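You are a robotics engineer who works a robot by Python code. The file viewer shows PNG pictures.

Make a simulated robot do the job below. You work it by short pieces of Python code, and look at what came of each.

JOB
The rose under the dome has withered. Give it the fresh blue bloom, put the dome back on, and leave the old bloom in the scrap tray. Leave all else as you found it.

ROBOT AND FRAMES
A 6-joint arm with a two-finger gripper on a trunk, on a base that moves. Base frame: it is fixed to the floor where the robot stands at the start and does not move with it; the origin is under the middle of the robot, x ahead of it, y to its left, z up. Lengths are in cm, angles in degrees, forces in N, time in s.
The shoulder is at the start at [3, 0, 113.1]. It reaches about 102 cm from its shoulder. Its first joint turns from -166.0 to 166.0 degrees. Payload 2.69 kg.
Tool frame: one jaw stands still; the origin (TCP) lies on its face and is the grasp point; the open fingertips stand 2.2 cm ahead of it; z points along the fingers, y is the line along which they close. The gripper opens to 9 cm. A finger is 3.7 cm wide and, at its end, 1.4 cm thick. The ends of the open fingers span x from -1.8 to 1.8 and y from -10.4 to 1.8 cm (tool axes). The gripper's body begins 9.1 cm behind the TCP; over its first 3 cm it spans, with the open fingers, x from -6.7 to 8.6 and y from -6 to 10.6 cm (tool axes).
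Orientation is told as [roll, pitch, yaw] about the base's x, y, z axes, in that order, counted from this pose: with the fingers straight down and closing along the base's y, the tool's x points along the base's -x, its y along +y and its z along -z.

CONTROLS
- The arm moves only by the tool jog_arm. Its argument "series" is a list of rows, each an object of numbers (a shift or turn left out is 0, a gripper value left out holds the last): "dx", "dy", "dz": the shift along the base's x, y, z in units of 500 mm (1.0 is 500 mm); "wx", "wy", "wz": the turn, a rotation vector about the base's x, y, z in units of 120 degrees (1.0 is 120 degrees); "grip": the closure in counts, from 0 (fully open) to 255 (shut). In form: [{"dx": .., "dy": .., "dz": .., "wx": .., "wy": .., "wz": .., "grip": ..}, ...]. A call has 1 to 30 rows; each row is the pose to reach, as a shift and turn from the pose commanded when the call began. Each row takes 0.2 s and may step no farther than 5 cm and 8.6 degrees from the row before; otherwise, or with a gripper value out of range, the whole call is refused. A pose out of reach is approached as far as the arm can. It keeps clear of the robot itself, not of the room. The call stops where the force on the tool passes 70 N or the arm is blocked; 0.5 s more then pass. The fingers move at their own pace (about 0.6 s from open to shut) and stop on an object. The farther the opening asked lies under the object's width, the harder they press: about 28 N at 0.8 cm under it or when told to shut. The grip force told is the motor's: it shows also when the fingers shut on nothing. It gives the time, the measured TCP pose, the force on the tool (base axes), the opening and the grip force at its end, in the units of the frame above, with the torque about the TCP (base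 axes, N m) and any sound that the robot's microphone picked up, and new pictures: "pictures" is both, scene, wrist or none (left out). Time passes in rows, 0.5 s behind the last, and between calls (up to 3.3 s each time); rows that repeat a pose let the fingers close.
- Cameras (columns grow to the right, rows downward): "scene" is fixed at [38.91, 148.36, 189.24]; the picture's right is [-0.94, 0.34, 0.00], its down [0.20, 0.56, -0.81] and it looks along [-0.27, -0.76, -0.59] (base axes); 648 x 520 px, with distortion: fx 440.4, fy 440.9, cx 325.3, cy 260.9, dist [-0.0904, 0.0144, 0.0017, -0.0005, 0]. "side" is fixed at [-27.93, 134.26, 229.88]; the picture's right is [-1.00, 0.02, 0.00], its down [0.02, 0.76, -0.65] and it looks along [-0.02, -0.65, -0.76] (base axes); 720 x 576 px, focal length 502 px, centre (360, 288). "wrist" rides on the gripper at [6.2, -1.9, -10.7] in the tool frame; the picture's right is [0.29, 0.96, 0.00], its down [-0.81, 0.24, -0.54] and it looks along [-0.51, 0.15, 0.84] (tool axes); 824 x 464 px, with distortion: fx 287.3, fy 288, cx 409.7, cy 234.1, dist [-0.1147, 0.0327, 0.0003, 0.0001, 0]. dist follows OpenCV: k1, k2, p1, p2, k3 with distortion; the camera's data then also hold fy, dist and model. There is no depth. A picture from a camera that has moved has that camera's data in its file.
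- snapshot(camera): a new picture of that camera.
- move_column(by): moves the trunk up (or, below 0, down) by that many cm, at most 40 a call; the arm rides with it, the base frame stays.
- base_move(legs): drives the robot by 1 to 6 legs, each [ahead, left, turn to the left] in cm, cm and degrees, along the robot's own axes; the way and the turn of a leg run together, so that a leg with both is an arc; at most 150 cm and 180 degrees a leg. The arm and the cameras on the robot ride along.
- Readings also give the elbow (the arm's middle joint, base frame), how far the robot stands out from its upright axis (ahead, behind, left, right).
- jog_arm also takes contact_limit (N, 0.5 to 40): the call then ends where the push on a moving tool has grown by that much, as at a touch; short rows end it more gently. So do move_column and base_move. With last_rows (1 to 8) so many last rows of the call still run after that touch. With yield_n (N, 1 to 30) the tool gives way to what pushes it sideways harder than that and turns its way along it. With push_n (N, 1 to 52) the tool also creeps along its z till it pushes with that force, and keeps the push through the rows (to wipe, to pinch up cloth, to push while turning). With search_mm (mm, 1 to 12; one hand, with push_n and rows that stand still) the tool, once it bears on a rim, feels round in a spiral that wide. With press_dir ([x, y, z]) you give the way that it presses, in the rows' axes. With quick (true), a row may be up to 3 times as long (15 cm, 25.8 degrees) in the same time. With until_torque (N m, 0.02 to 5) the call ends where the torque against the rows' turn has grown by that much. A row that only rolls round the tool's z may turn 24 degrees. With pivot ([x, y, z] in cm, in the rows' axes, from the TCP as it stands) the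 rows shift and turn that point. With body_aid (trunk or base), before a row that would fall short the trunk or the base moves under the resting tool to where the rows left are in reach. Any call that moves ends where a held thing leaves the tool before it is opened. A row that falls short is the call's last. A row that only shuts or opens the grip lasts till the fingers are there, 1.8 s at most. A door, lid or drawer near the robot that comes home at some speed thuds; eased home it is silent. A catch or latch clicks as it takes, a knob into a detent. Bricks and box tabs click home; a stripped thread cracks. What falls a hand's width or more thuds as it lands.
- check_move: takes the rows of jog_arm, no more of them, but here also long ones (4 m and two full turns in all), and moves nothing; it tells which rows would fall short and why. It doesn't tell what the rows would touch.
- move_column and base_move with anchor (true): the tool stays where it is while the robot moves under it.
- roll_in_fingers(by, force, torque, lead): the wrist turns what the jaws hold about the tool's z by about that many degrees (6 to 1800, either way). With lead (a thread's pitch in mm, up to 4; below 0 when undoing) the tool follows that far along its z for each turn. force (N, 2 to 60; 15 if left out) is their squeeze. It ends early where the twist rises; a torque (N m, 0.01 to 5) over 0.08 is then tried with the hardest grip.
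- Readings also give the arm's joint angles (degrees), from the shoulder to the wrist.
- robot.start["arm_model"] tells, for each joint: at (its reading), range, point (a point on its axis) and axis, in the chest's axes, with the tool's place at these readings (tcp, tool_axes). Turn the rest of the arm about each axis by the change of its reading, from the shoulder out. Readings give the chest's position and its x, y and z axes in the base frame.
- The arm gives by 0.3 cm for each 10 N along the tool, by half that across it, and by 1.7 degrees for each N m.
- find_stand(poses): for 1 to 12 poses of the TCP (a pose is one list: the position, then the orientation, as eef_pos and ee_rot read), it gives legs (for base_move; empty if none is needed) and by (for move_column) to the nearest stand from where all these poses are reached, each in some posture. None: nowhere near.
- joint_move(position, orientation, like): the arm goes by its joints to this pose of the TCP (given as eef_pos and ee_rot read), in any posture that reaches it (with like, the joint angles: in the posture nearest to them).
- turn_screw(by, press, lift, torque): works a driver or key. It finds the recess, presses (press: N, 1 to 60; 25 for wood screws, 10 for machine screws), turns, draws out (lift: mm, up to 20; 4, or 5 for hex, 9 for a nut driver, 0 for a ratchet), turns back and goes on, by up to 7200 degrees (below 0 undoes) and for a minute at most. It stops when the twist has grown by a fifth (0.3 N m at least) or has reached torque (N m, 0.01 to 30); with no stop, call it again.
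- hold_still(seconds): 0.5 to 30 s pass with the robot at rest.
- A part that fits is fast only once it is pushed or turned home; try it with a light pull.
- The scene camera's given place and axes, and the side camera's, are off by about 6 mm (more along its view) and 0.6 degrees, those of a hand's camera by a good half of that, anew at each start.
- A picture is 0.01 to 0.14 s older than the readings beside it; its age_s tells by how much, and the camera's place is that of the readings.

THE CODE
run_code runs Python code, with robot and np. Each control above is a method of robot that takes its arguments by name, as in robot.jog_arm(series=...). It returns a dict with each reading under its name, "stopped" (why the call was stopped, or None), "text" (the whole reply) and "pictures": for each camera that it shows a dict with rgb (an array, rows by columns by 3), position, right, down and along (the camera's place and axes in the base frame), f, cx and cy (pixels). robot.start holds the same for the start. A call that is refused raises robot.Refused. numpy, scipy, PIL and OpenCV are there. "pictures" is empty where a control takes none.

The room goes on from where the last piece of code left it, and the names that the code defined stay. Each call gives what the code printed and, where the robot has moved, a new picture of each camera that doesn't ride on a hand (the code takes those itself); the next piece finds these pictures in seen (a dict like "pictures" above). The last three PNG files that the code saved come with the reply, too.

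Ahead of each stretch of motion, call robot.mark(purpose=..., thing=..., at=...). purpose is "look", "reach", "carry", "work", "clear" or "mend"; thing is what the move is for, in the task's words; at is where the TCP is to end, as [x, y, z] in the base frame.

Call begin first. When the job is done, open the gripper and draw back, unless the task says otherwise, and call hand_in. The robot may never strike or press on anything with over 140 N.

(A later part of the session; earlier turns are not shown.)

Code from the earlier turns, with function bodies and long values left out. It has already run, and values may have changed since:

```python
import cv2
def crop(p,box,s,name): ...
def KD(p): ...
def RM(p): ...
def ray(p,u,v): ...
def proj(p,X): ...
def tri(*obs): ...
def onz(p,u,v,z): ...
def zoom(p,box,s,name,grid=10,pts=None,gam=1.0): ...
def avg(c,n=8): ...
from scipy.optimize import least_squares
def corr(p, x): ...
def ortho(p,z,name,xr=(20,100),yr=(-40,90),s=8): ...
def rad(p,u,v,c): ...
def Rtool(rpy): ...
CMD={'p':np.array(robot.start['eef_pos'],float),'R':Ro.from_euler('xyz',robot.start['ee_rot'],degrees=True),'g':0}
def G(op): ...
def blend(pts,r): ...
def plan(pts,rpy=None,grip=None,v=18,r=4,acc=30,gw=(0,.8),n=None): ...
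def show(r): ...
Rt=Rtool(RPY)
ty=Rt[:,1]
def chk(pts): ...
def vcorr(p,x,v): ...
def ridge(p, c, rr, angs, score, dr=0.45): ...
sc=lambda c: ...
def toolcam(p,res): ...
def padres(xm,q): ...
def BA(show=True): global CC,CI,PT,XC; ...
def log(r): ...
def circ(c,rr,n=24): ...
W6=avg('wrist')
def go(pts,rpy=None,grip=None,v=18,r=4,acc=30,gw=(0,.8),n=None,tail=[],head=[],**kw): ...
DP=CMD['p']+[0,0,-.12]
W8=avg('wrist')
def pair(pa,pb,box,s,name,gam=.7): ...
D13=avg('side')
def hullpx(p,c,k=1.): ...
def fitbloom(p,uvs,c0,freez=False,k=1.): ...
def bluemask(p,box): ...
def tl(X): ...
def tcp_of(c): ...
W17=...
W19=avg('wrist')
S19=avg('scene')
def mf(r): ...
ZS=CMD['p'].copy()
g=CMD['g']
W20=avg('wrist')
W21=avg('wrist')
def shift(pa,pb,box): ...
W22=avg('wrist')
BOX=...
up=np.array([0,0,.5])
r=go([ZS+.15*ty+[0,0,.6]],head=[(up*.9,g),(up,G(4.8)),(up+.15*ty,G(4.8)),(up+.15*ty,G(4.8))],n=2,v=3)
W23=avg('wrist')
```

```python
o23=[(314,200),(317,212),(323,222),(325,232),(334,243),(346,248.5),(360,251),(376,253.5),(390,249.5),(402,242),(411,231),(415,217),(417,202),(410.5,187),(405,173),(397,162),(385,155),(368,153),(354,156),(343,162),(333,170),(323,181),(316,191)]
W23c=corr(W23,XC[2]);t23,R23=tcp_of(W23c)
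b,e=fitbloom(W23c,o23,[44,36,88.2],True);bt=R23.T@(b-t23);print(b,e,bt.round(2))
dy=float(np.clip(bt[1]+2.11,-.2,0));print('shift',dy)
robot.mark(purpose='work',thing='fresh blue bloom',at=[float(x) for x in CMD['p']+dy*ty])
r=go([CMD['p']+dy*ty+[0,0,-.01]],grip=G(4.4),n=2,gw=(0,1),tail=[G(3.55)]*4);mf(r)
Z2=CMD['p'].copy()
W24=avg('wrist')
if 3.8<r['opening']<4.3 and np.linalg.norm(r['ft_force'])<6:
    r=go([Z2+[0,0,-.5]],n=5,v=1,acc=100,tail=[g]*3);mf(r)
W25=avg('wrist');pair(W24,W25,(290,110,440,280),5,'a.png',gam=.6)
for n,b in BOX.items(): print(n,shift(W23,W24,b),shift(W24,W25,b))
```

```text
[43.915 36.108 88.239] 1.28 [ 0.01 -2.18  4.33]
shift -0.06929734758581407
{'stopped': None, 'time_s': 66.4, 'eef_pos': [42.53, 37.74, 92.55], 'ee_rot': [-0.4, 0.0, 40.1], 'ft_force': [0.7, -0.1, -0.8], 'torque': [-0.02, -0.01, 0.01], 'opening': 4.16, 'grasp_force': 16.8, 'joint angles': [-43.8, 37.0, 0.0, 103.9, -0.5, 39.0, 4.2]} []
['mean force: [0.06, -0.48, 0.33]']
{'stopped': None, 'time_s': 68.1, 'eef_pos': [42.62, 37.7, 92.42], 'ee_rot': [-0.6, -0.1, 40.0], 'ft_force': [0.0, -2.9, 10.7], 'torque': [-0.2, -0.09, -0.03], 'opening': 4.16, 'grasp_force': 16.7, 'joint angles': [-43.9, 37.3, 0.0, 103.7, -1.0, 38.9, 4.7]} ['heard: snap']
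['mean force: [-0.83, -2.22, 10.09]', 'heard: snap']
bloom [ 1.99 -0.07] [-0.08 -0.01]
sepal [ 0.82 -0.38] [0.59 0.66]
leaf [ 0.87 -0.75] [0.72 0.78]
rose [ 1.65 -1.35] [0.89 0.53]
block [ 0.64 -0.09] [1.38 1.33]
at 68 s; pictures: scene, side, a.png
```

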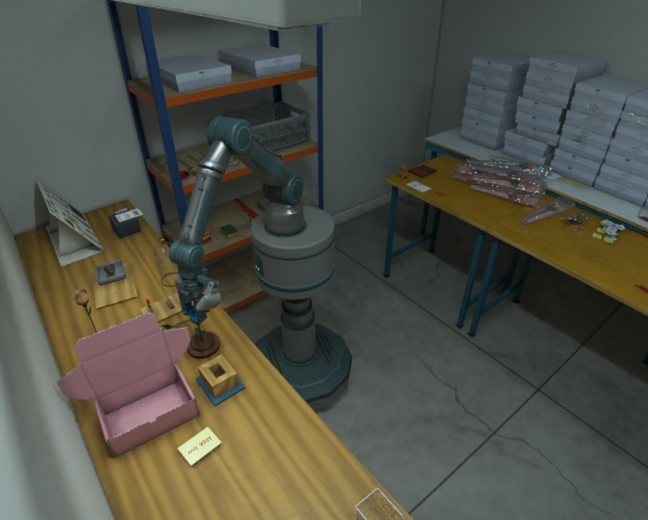

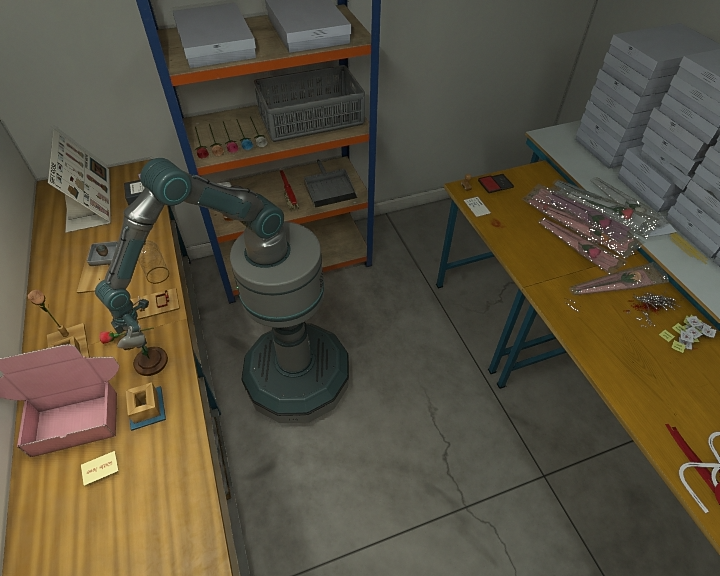

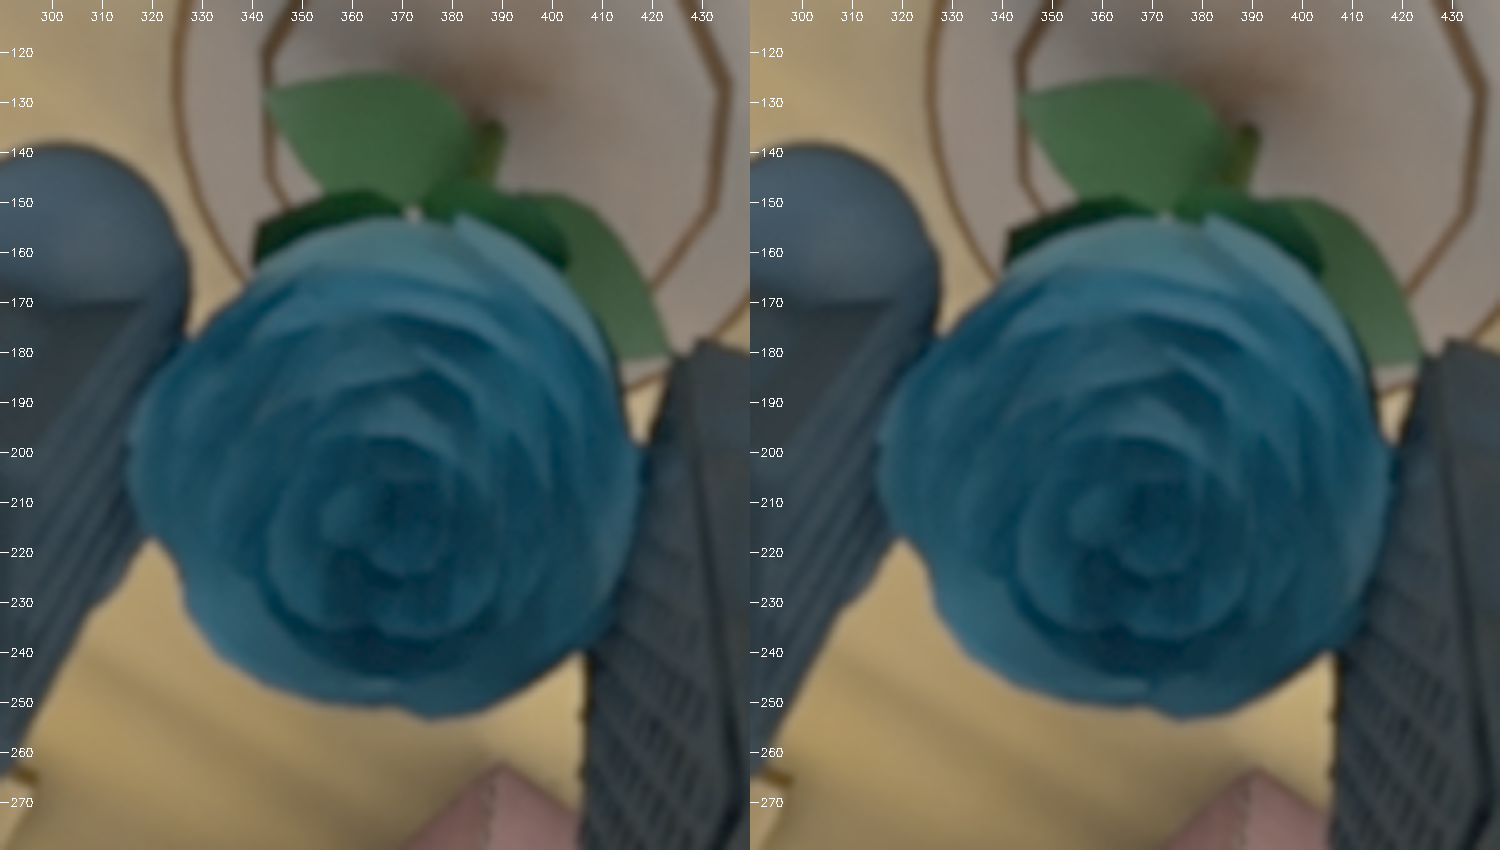

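```python
robot.mark(purpose='work',thing='fresh blue bloom',at=[float(x) for x in Z2+[0,0,-.05]])
r=go([Z2+[0,0,-.05]],n=4,v=1,acc=100,tail=[g]*3);mf(r)
W26=avg('wrist')
for n,b in BOX.items(): print(n,shift(W25,W26,b))
```

```text
{'stopped': None, 'time_s': 69.6, 'eef_pos': [42.57, 37.74, 92.46], 'ee_rot': [-0.5, -0.1, 40.1], 'ft_force': [2.6, -0.6, -0.2], 'torque': [-0.05, -0.06, 0.03], 'opening': 4.16, 'grasp_force': 16.7, 'joint angles': [-44.0, 37.1, 0.0, 104.0, -0.9, 38.7, 4.5]} []
['mean force: [2.29, -1.88, -0.35]']
bloom [-0.06 -0.11]
sepal [-0.26 -0.02]
leaf [-0.74 -0.06]
rose [-1.12 -0.6 ]
block [-1.08 -0.26]
at 70 s; pictures: scene, side
```

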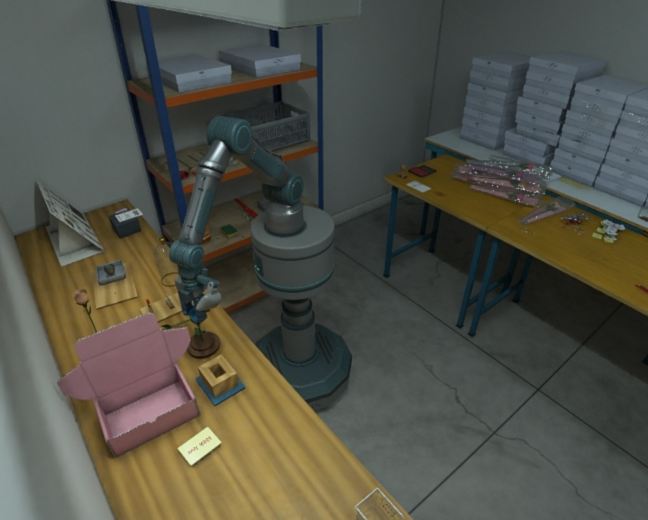

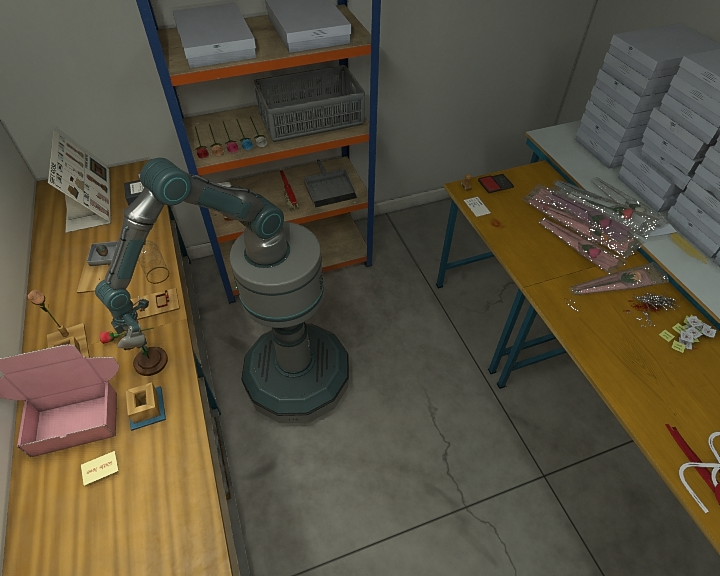

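```python
r=go([Z2+[0,0,.035]-.04*ty],n=2,v=1,acc=100,tail=[g]*3);mf(r)
W27=avg('wrist')
for n,b in BOX.items(): print(n,shift(W25,W27,b))
```

```text
{'stopped': None, 'time_s': 70.7, 'eef_pos': [42.57, 37.74, 92.46], 'ee_rot': [-0.4, -0.1, 40.2], 'ft_force': [2.4, -0.2, 0.2], 'torque': [-0.1, -0.09, 0.04], 'opening': 4.16, 'grasp_force': 17.1, 'joint angles': [-44.0, 37.1, 0.0, 104.0, -0.9, 38.8, 4.5]} []
['mean force: [1.8, -1.72, 0.03]']
bloom [-0.01 -0.07]
sepal [-0.16  0.06]
leaf [-0.67  0.04]
rose [-1.06 -0.52]
block [-1.06 -0.09]
at 71 s; pictures: scene, side
```

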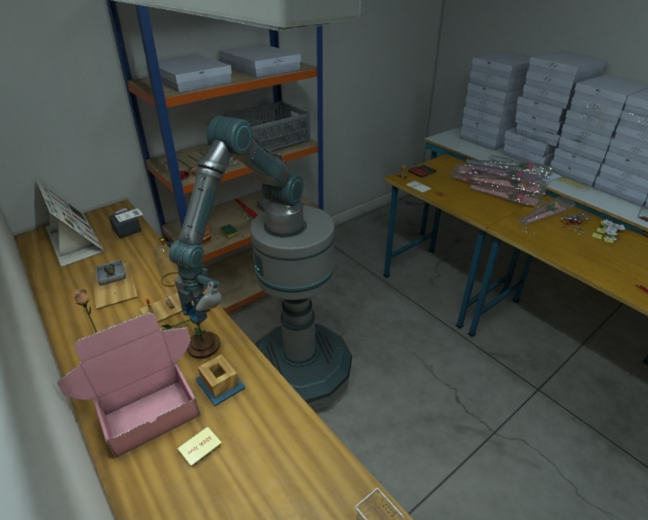

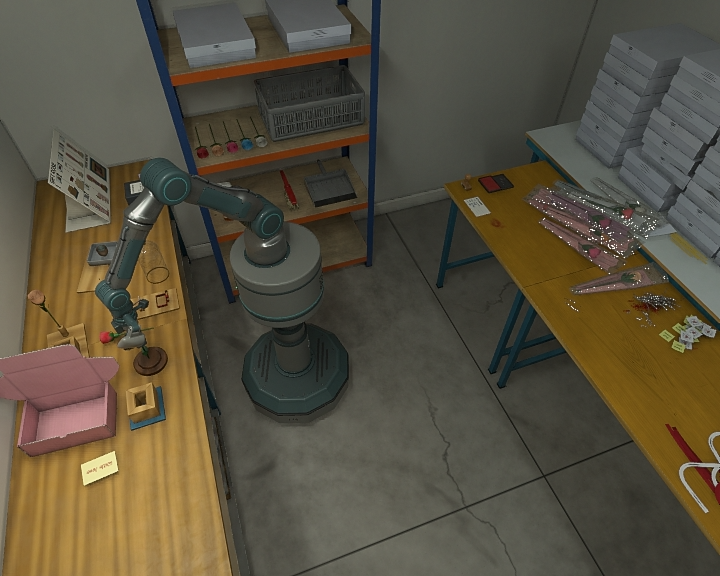

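```python
r=go([Z2+[0,0,.15]-.04*ty],n=3,v=1,acc=100,tail=[g]*3);mf(r)
W28=avg('wrist')
for n,b in BOX.items(): print(n,shift(W25,W28,b))
```

```text
{'stopped': None, 'time_s': 72.0, 'eef_pos': [42.57, 37.75, 92.7], 'ee_rot': [-0.2, 0.0, 40.1], 'ft_force': [-0.2, -0.1, -0.8], 'torque': [0.01, 0.06, -0.03], 'opening': 4.16, 'grasp_force': 16.5, 'joint angles': [-43.8, 37.0, 0.0, 103.7, -0.5, 39.2, 4.1]} ['heard: pop']
['mean force: [-0.3, -0.38, -0.56]', 'heard: pop']
bloom [ 0.06 -0.02]
sepal [ 0.23 -1.02]
leaf [ 0.03 -1.5 ]
rose [ 0.07 -1.  ]
block [-1.34 -2.38]
at 72 s; pictures: scene, side
```

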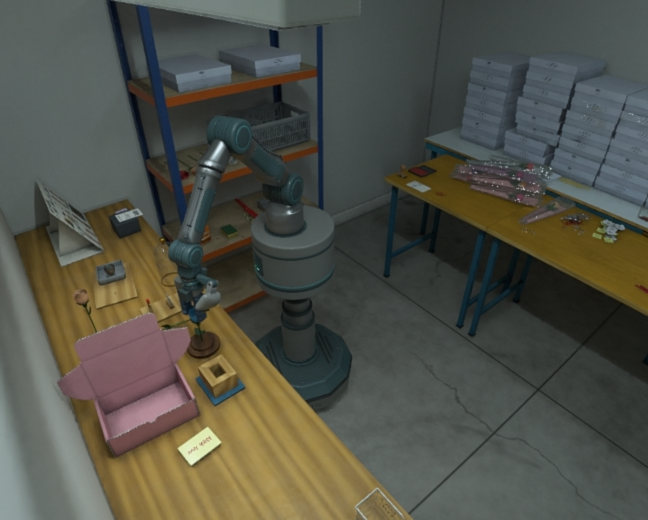

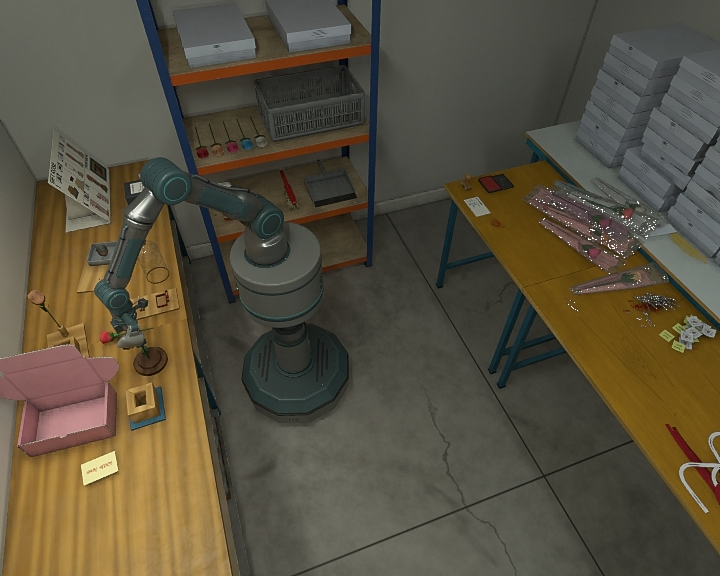

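```python
robot.mark(purpose='mend',thing='fresh blue bloom',at=[float(x) for x in Z2+[0,0,-.2]])
r=go([Z2+[0,0,-.5]-.04*ty],n=5,v=1,acc=100,tail=[g]*3);mf(r)
W29=avg('wrist')
for n,b in BOX.items(): print(n,shift(W25,W29,b))
```

```text
{'stopped': None, 'time_s': 73.7, 'eef_pos': [42.51, 37.58, 92.57], 'ee_rot': [-0.4, -0.1, 40.1], 'ft_force': [1.7, 0.7, 8.2], 'torque': [-0.07, -0.01, 0.01], 'opening': 4.16, 'grasp_force': 16.1, 'joint angles': [-43.9, 37.2, 0.0, 103.9, -0.7, 38.7, 4.3]} ['heard: snap']
['mean force: [1.32, 0.66, 8.46]', 'heard: snap']
bloom [-0.   -0.06]
sepal [ 0.18 -0.04]
leaf [-0.1  -0.22]
rose [-0.87 -0.5 ]
block [-0.37 -0.27]
at 74 s; pictures: scene, side
```

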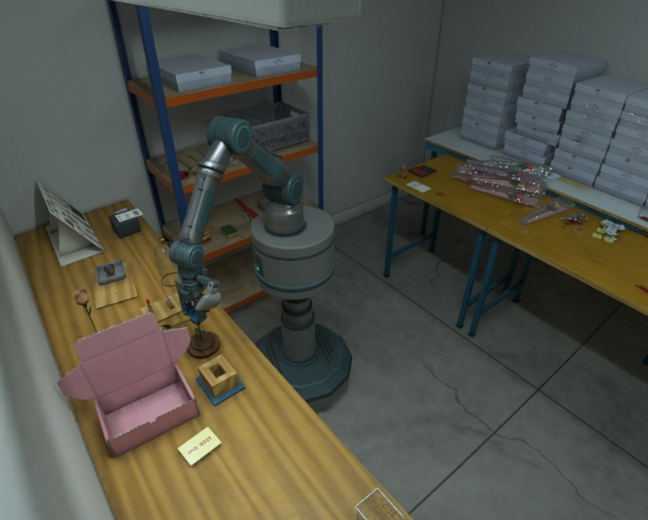

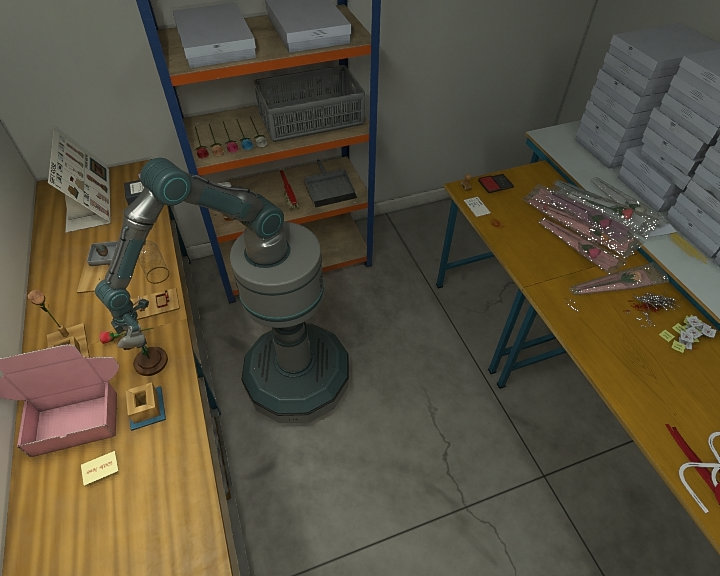

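```python
robot.mark(purpose='clear',thing='fresh blue bloom',at=[float(x) for x in CMD['p']+[0,0,5]])
up=np.array([0,0,.2])
r=go([CMD['p']+.35*ty+[0,0,4.6]],head=[(up,g),(up,G(4.5)),(up+.1*ty,G(5.3)),(up+.3*ty,G(5.3)),(up+.35*ty,G(5.3))],v=8,acc=20);mf(r)
W30=avg('wrist');pair(W8,W30,(310,60,460,220),5,'a.png',gam=.6)
if 'pop' not in r['text']:
    pd=DP+.2*ty+[0,0,.05]
    robot.mark(purpose='reach',thing='dome',at=[float(x) for x in pd])
    r=go([CMD['p']+[0,0,6],pd+[0,0,7],pd+[0,0,4]],grip=G(3.9),gw=(.2,.7),v=20,r=[(5,7),(8,2.5)]);log(r);mf(r)
    W31=avg('wrist');zoom(W31,(0,0,824,464),2,'b.png',grid=50,gam=.7)
    pair(W6,W31,(530,280,690,445),5,'c.png')
```

```text
{'stopped': None, 'time_s': 76.1, 'eef_pos': [42.4, 37.97, 96.59], 'ee_rot': [0.1, 0.0, 40.2], 'ft_force': [0.7, -0.2, -0.1], 'torque': [-0.01, 0.05, -0.01], 'opening': 5.25, 'grasp_force': 0.0, 'joint angles': [-44.0, 33.1, 0.0, 103.2, 0.1, 43.4, 3.7]} []
[]
{'stopped': None, 'time_s': 79.7, 'eef_pos': [50.68, -5.23, 100.91], 'ee_rot': [-0.1, -0.2, 40.3], 'ft_force': [0.1, 0.2, -0.1], 'torque': [-0.03, 0.0, -0.02], 'opening': 3.98, 'grasp_force': 0.2, 'joint angles': [6.3, 21.9, 0.0, 114.4, 0.2, 43.3, -46.7]} []
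meas-cmd [ 0.02 -0.23  0.16]
[]
at 80 s; pictures: scene, side, a.png, b.png, c.png
```

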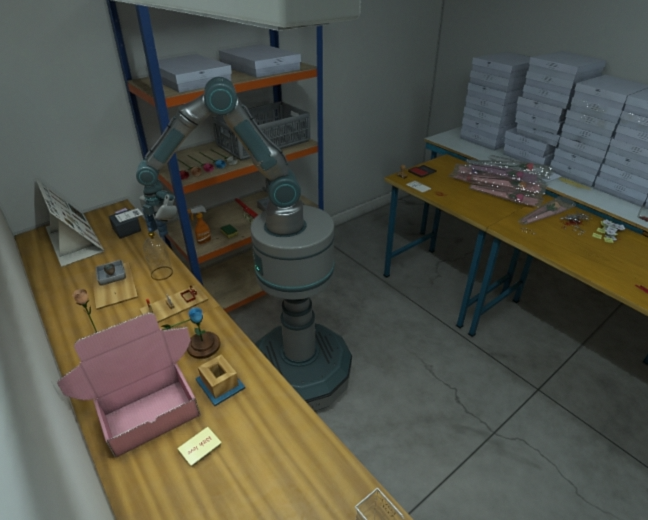

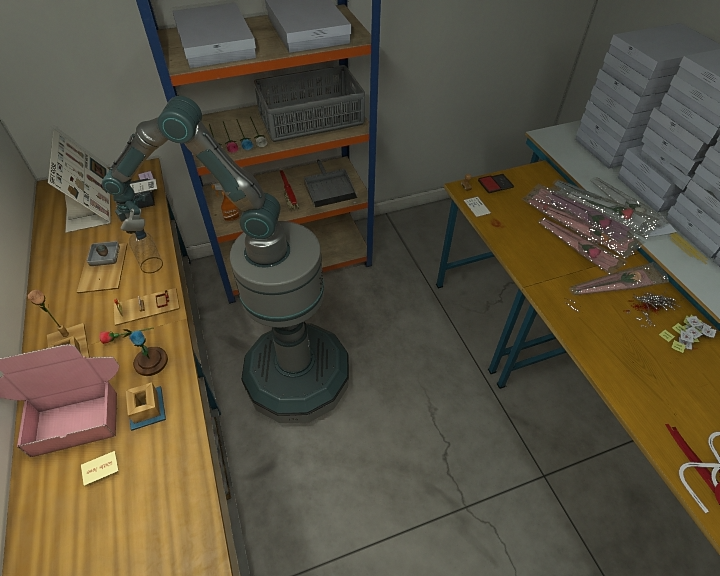

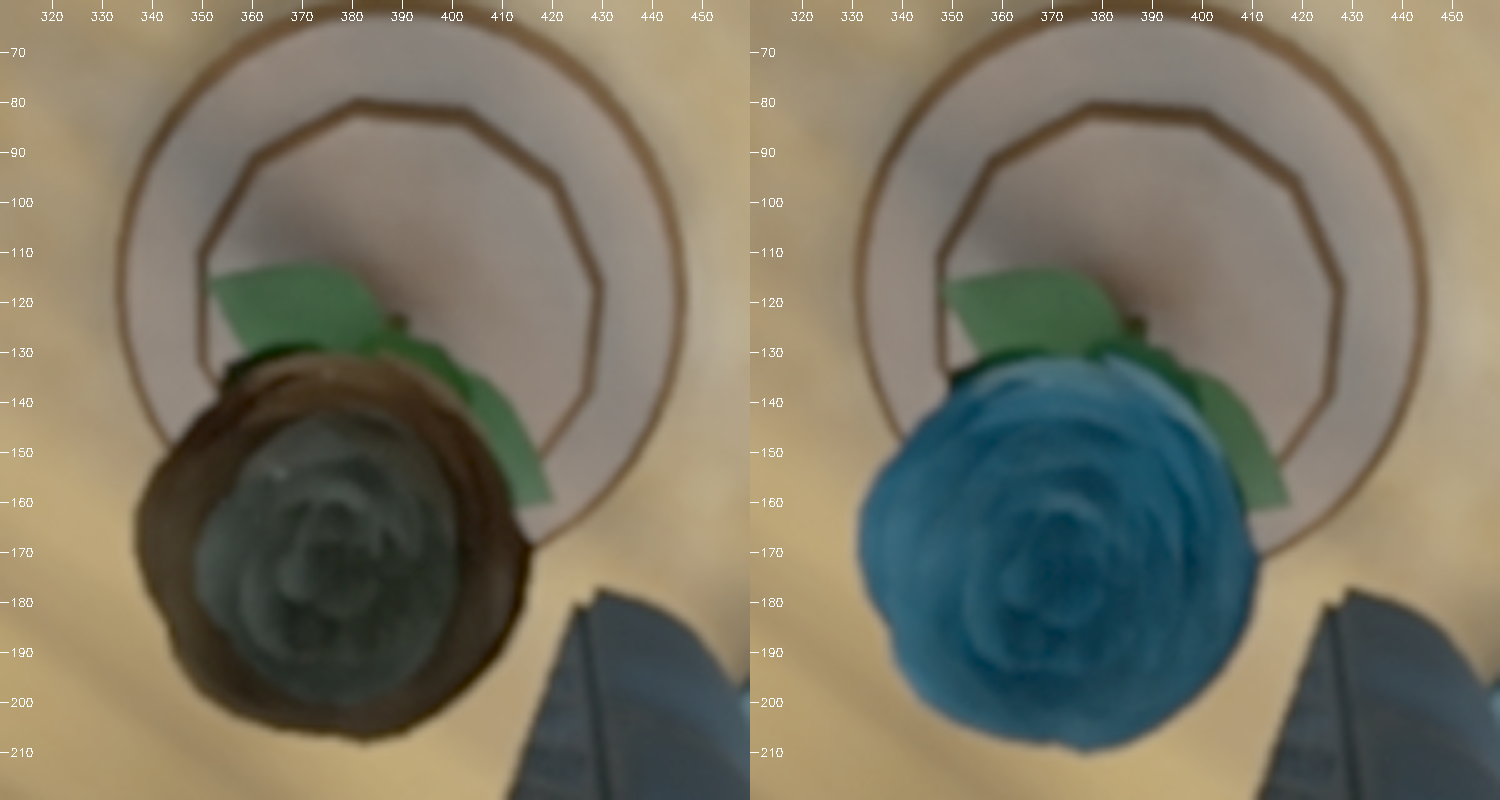

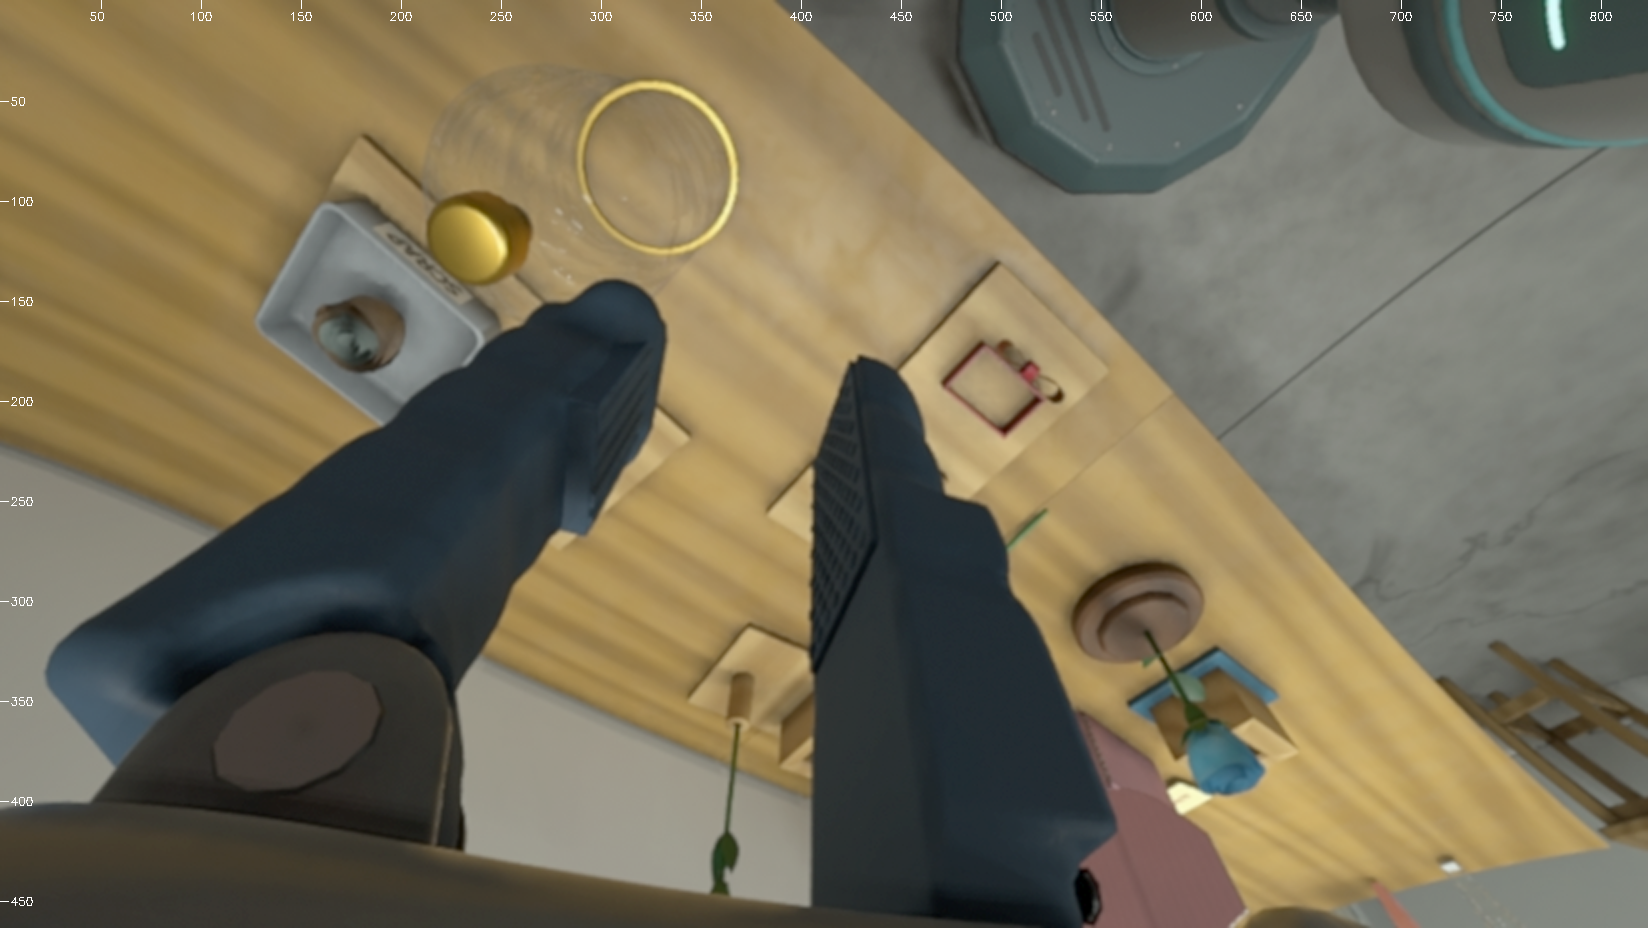

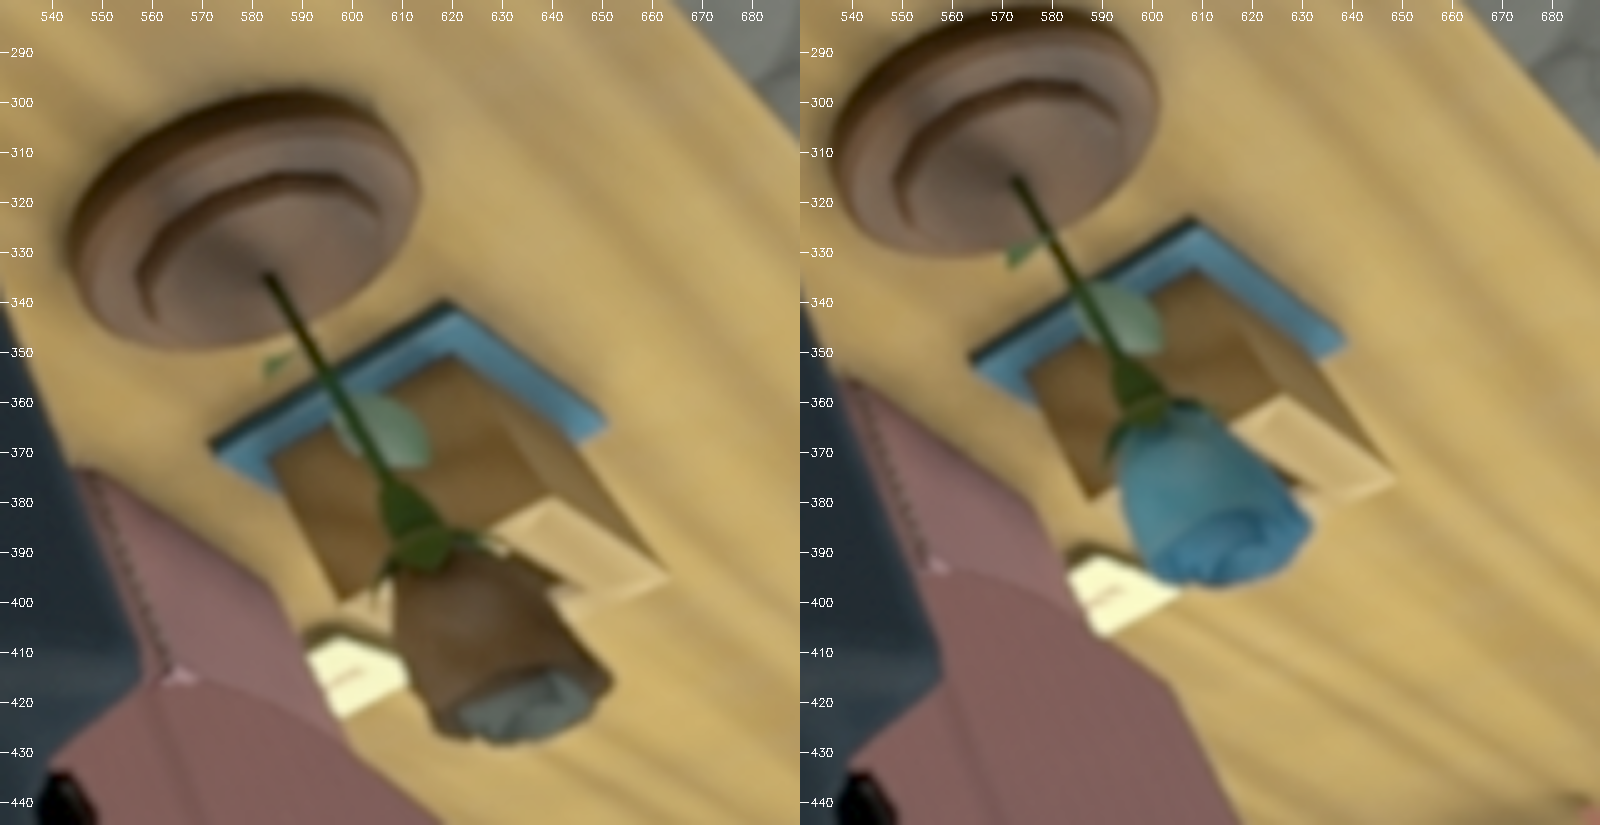

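```python
print(r['text'])
S31=avg('scene');D31=avg('side');W32=avg('wrist')
W32c=corr(W32,XC[2])
print('moved between pictures',shift(W31,W32,(280,30,380,135)))
c0=onz(W32c,329,83,76.6);print(c0)
rp=ridge(W32c,c0,4.38,range(0,360,15),sc,dr=.8)
Xr=np.array([onz(W32c,u,v,76.55) for u,v in rp])
s=least_squares(lambda x:np.hypot(Xr[:,0]-x[0],Xr[:,1]-x[1])-x[2],[c0[0],c0[1],4.4]);print('ring',s.x.round(2),np.abs(s.fun).max().round(2))
DC=np.array([s.x[0],s.x[1],0])
zoom(W32,(200,20,400,170),5,'a.png',gam=.8,pts=list(rp)+list(proj(W32c,circ(DC+[0,0,96.5],1.1,12))))
pair(S19,S31,(135,215,200,295),10,'b.png');pair(D13,D31,(120,215,185,295),10,'c.png')
path=blend([np.array([42.45,38.1,96.5]),np.array([42.45,38.1,102.5]),pd+[0,0,7],pd+[0,0,4]],[(5,7),(8,2.5)]);print(path[-16::3].round(1))
```

```text
time_s: 79.7
eef_pos: [50.68, -5.23, 100.91]
ee_rot: [-0.1, -0.2, 40.3]
ft_force: [0.1, 0.2, -0.1]
torque: [-0.03, 0.0, -0.02]
opening: 3.98
grasp_force: 0.2
joint angles: [6.3, 21.9, 0.0, 114.4, 0.2, 43.3, -46.7]
elbow: [21.72, -2.14, 149.14]
joints allow a turn about the tool's z of: [220.0, -120.0]
trunk travel left (down, up): [-20.0, 34.0]
robot x, y, heading: [-0.09, 0.03, 0.1]
stands out: [56.3, 27.0, 27.0, 27.0]
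chest position: [0.27, -0.02, 113.16]
chest axes: [[1.0, -0.0001, -0.0027], [0.0001, 1.0, 0.0003], [0.0027, -0.0003, 1.0]]
moved between pictures [-0. -0.]
[ 56.31 -13.59  76.6 ]
ring [ 56.62 -13.43   4.36] 0.06
[[ 49.2   2.9 103.5]
 [ 49.7  -0.2 103.5]
 [ 50.2  -2.4 103.2]
 [ 50.5  -4.  102.7]
 [ 50.6  -4.8 101.9]
 [ 50.7  -5.  100.7]]
at 80 s; pictures: a.png, b.png, c.png
```

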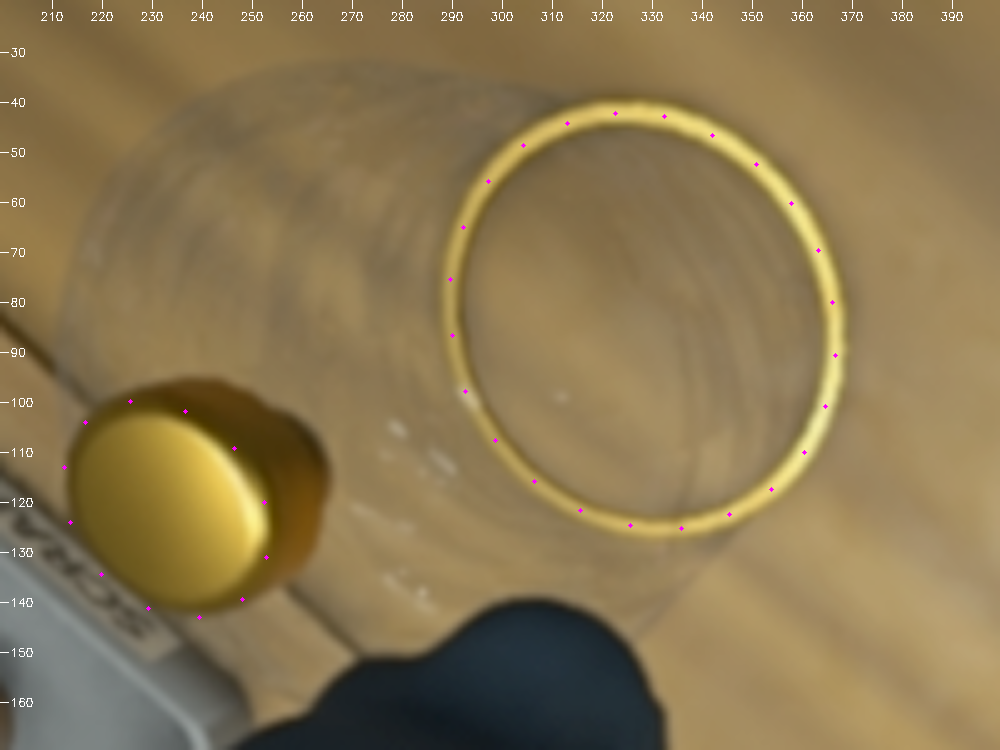

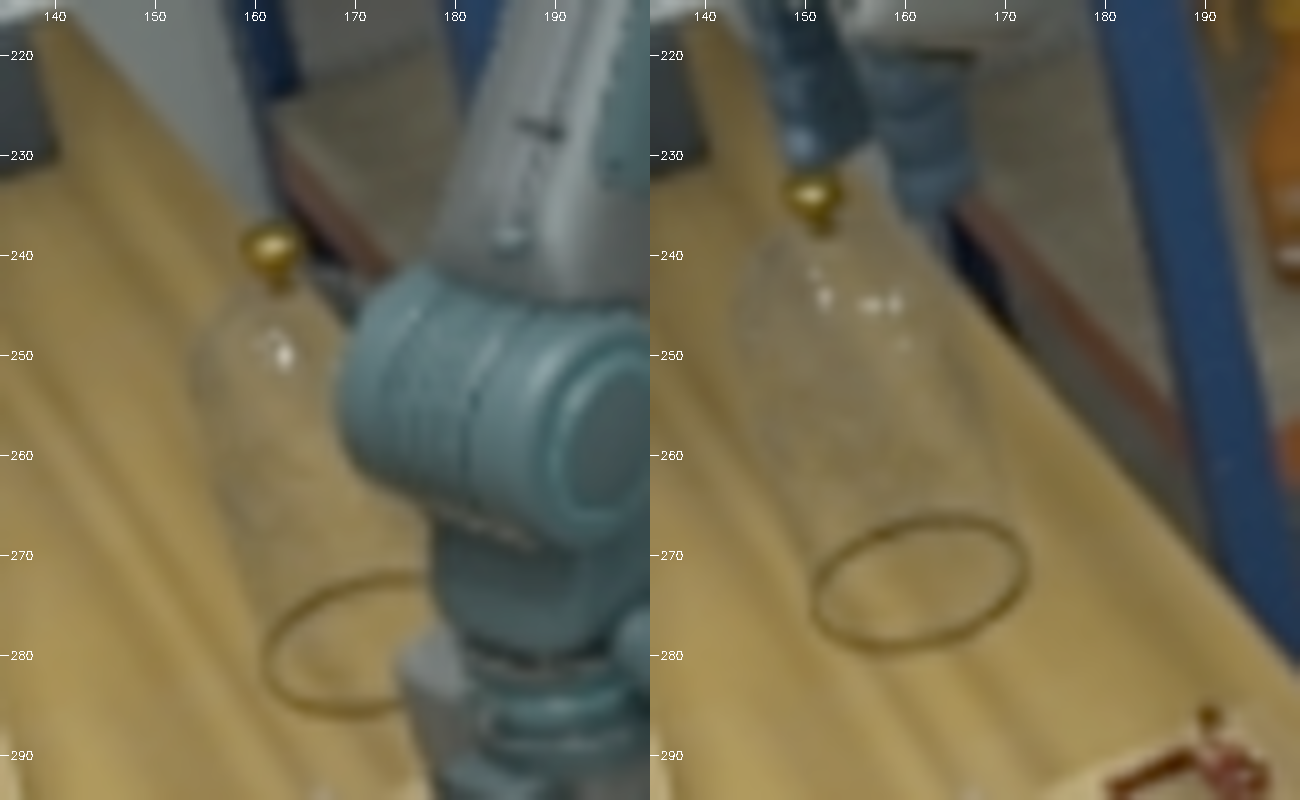

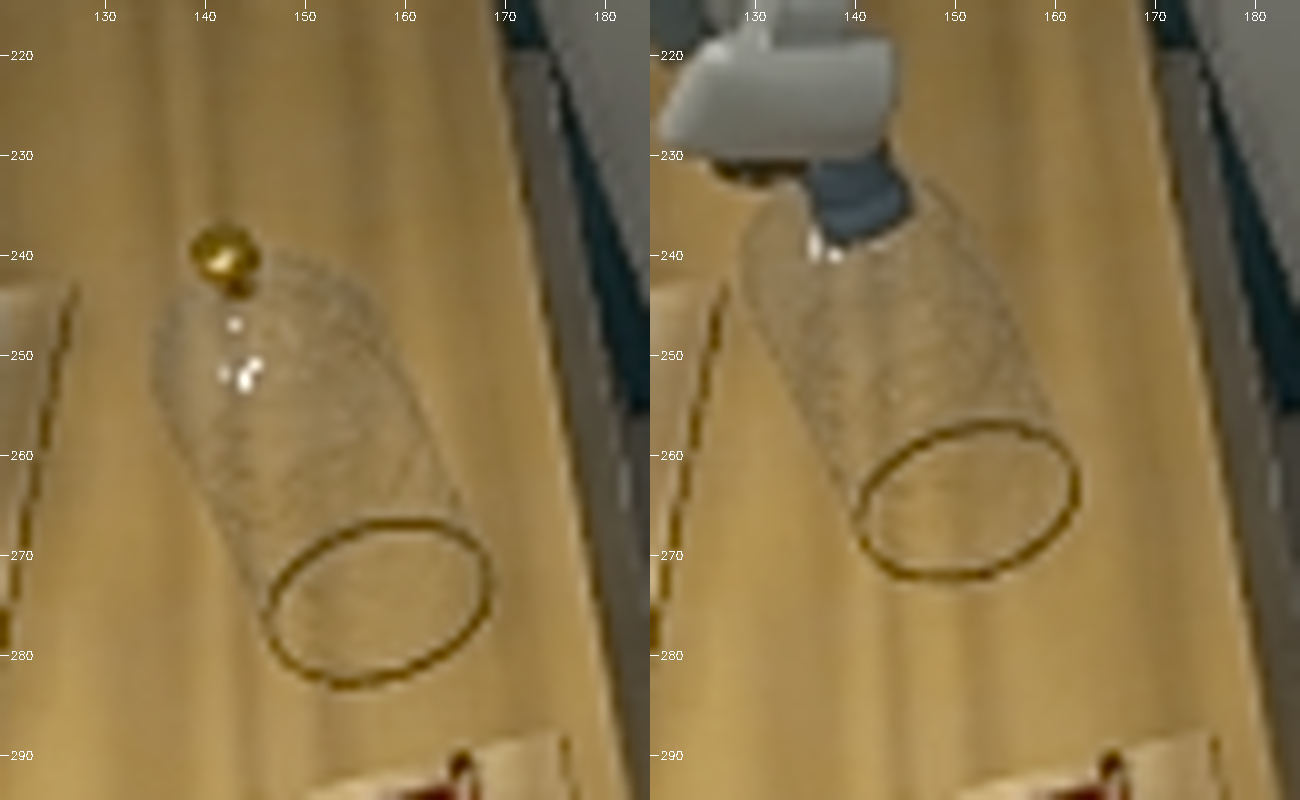

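```python
t32,R32=tcp_of(W32c);print(t32-CMD['p'],onz(W32c,233,121.5,96.5),tri((W32c,236,118.5),(CC['S'],150.7,234)))
pd=CMD['p']+(DC-t32)+1.28*ty;pd[2]=DP[2]+.03
robot.mark(purpose='reach',thing='dome',at=[float(x) for x in pd])
r=go([(CMD['p']+pd+[0,0,4])/2+[0,0,1.0],pd+[0,0,4.6],pd+[0,0,3.2]],v=12,acc=20,r=[(3,2),(2,1.3)]);log(r)
W33=avg('wrist');W33c=corr(W33,XC[2]);t33,R33=tcp_of(W33c)
def ringfit(p,c0,z,angs=range(0,360,15)):
    rp=ridge(p,[c0[0],c0[1],z],4.38,angs,sc,dr=.6)
    Xr=np.array([onz(p,u,v,z) for u,v in rp])
    s=least_squares(lambda x:np.hypot(Xr[:,0]-x[0],Xr[:,1]-x[1])-x[2],[c0[0],c0[1],4.4],loss='soft_l1',f_scale=.05);return s.x,rp
x,rp=ringfit(W33c,DC,76.55,range(110,335,15));print(x.round(2),'rel',(Rt.T@(np.r_[x[:2],96.5]-t33)).round(2))
zoom(W33,(300,55,480,250),5,'a.png',gam=.7,pts=list(rp)+list(proj(W33c,circ([x[0],x[1],96.5],1.1,12))))
```

```text
[ 0.07131614 -0.16726432  0.15802863] [ 56.59 -13.44  96.5 ] (array([ 56.42, -13.49,  95.13]), [array([10.9, -4.6]), array([-1.5, -0.6])])
{'stopped': None, 'time_s': 82.5, 'eef_pos': [55.52, -12.14, 100.2], 'ee_rot': [-0.1, -0.2, 40.3], 'ft_force': [-0.5, -0.3, 0.3], 'torque': [0.02, 0.01, 0.02], 'opening': 3.98, 'grasp_force': 0.1, 'joint angles': [13.2, 29.2, 0.0, 103.3, 0.3, 47.0, -53.6]} []
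meas-cmd [-0.21  0.14  0.27]
[ 56.67 -13.79   4.36] rel [ 0.05 -1.96  3.72]
at 83 s; pictures: scene, side, a.png
```

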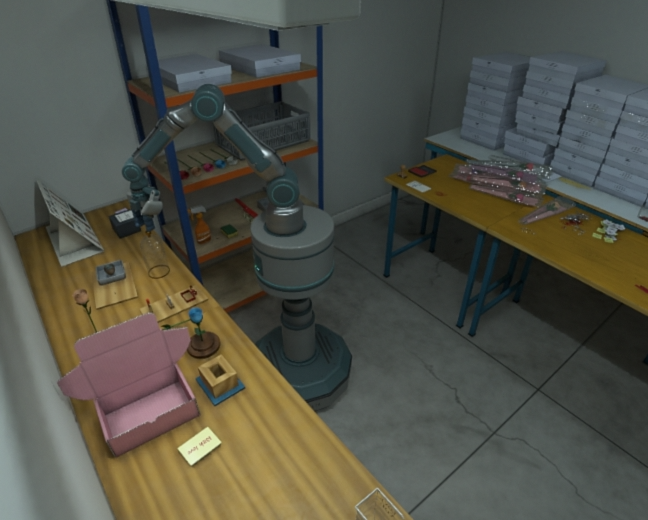

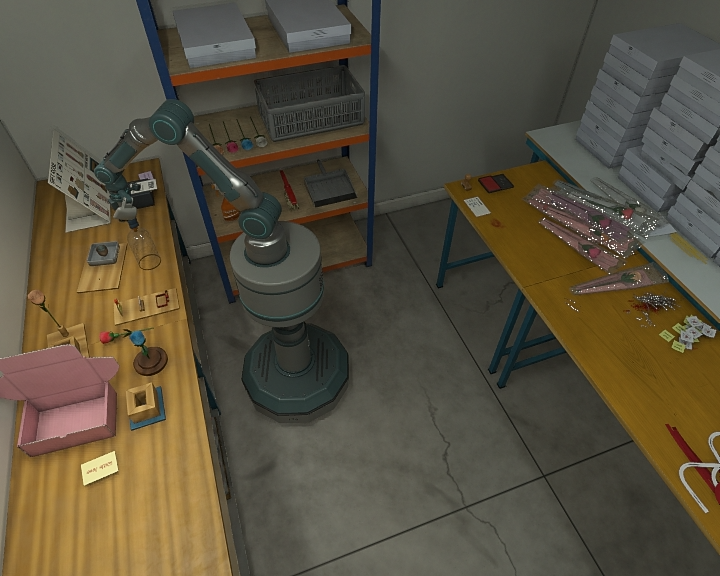

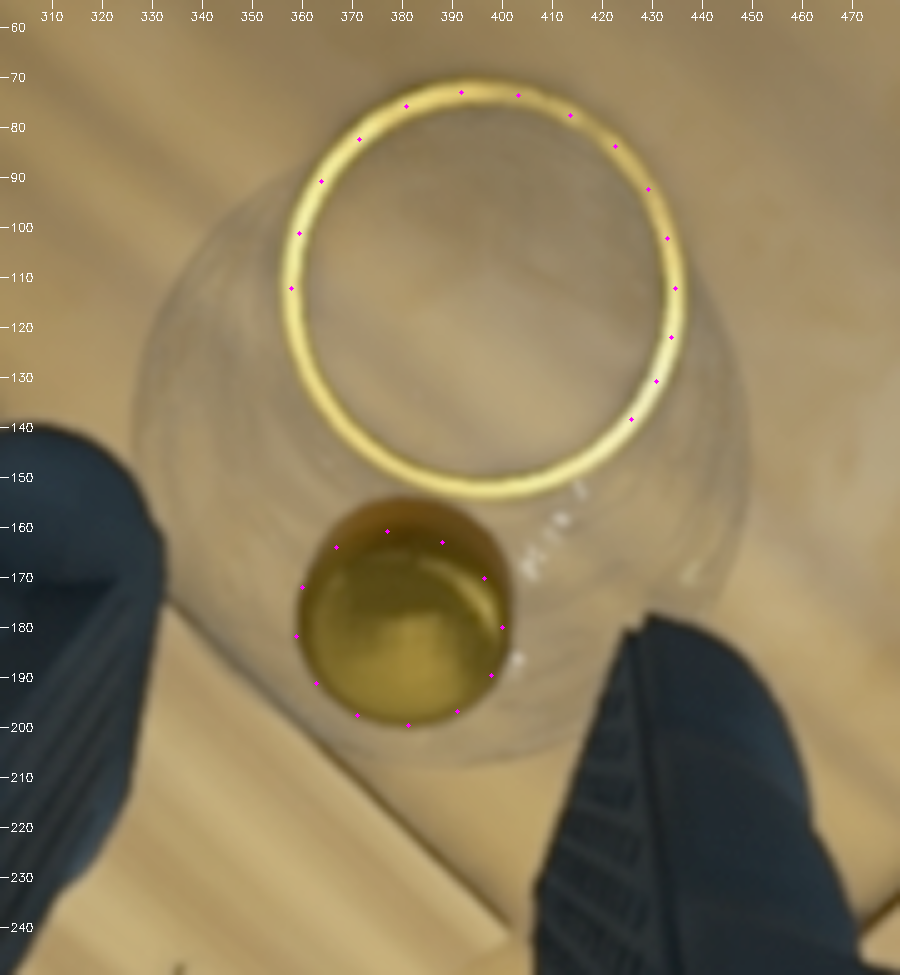

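```python
S33=avg('scene');D33=avg('side');W34=avg('wrist')
pair(S31,S33,(135,215,200,295),10,'b.png');pair(D31,D33,(120,215,185,295),10,'c.png')
print(W32['position'],W33['position'],W34['position'],t32,t33,CMD['p'])
print('dome wrist',shift(W33,W34,(350,65,440,205)))
print('scene dome',shift(S31,S33,(146,262,176,284)),'tray',shift(S31,S33,(92,255,130,290)),'base',shift(S31,S33,(185,325,222,360)),'robot',shift(S31,S33,(262,330,350,405)))
print('side dome',shift(D31,D33,(136,252,166,276)),'tray',shift(D31,D33,(84,238,122,268)),'base',shift(D31,D33,(130,345,170,378)),'robot',shift(D31,D33,(242,340,350,420)))
zoom(W34,(0,0,824,464),2,'a.png',grid=50,gam=.7,pts=proj(corr(W34,XC[2]),list(PT.values())))
```

```text
[ 47.15 -10.61 111.59] [ 51.86 -17.68 110.91] [ 51.86 -17.68 110.91] [ 50.73569224  -5.17140654 100.90802863] [ 55.45049975 -12.25367621 100.22340458] [ 55.72617282 -12.27906186  99.93      ]
dome wrist [-0.  0.]
scene dome [-2.35 -1.91] tray [0.02 0.  ] base [-0.   -0.04] robot [-0.   -0.04]
side dome [ 0.03 -0.  ] tray [-0.02  0.01] base [-0.03  0.03] robot [-0.   -0.02]
at 83 s; pictures: b.png, c.png, a.png
```

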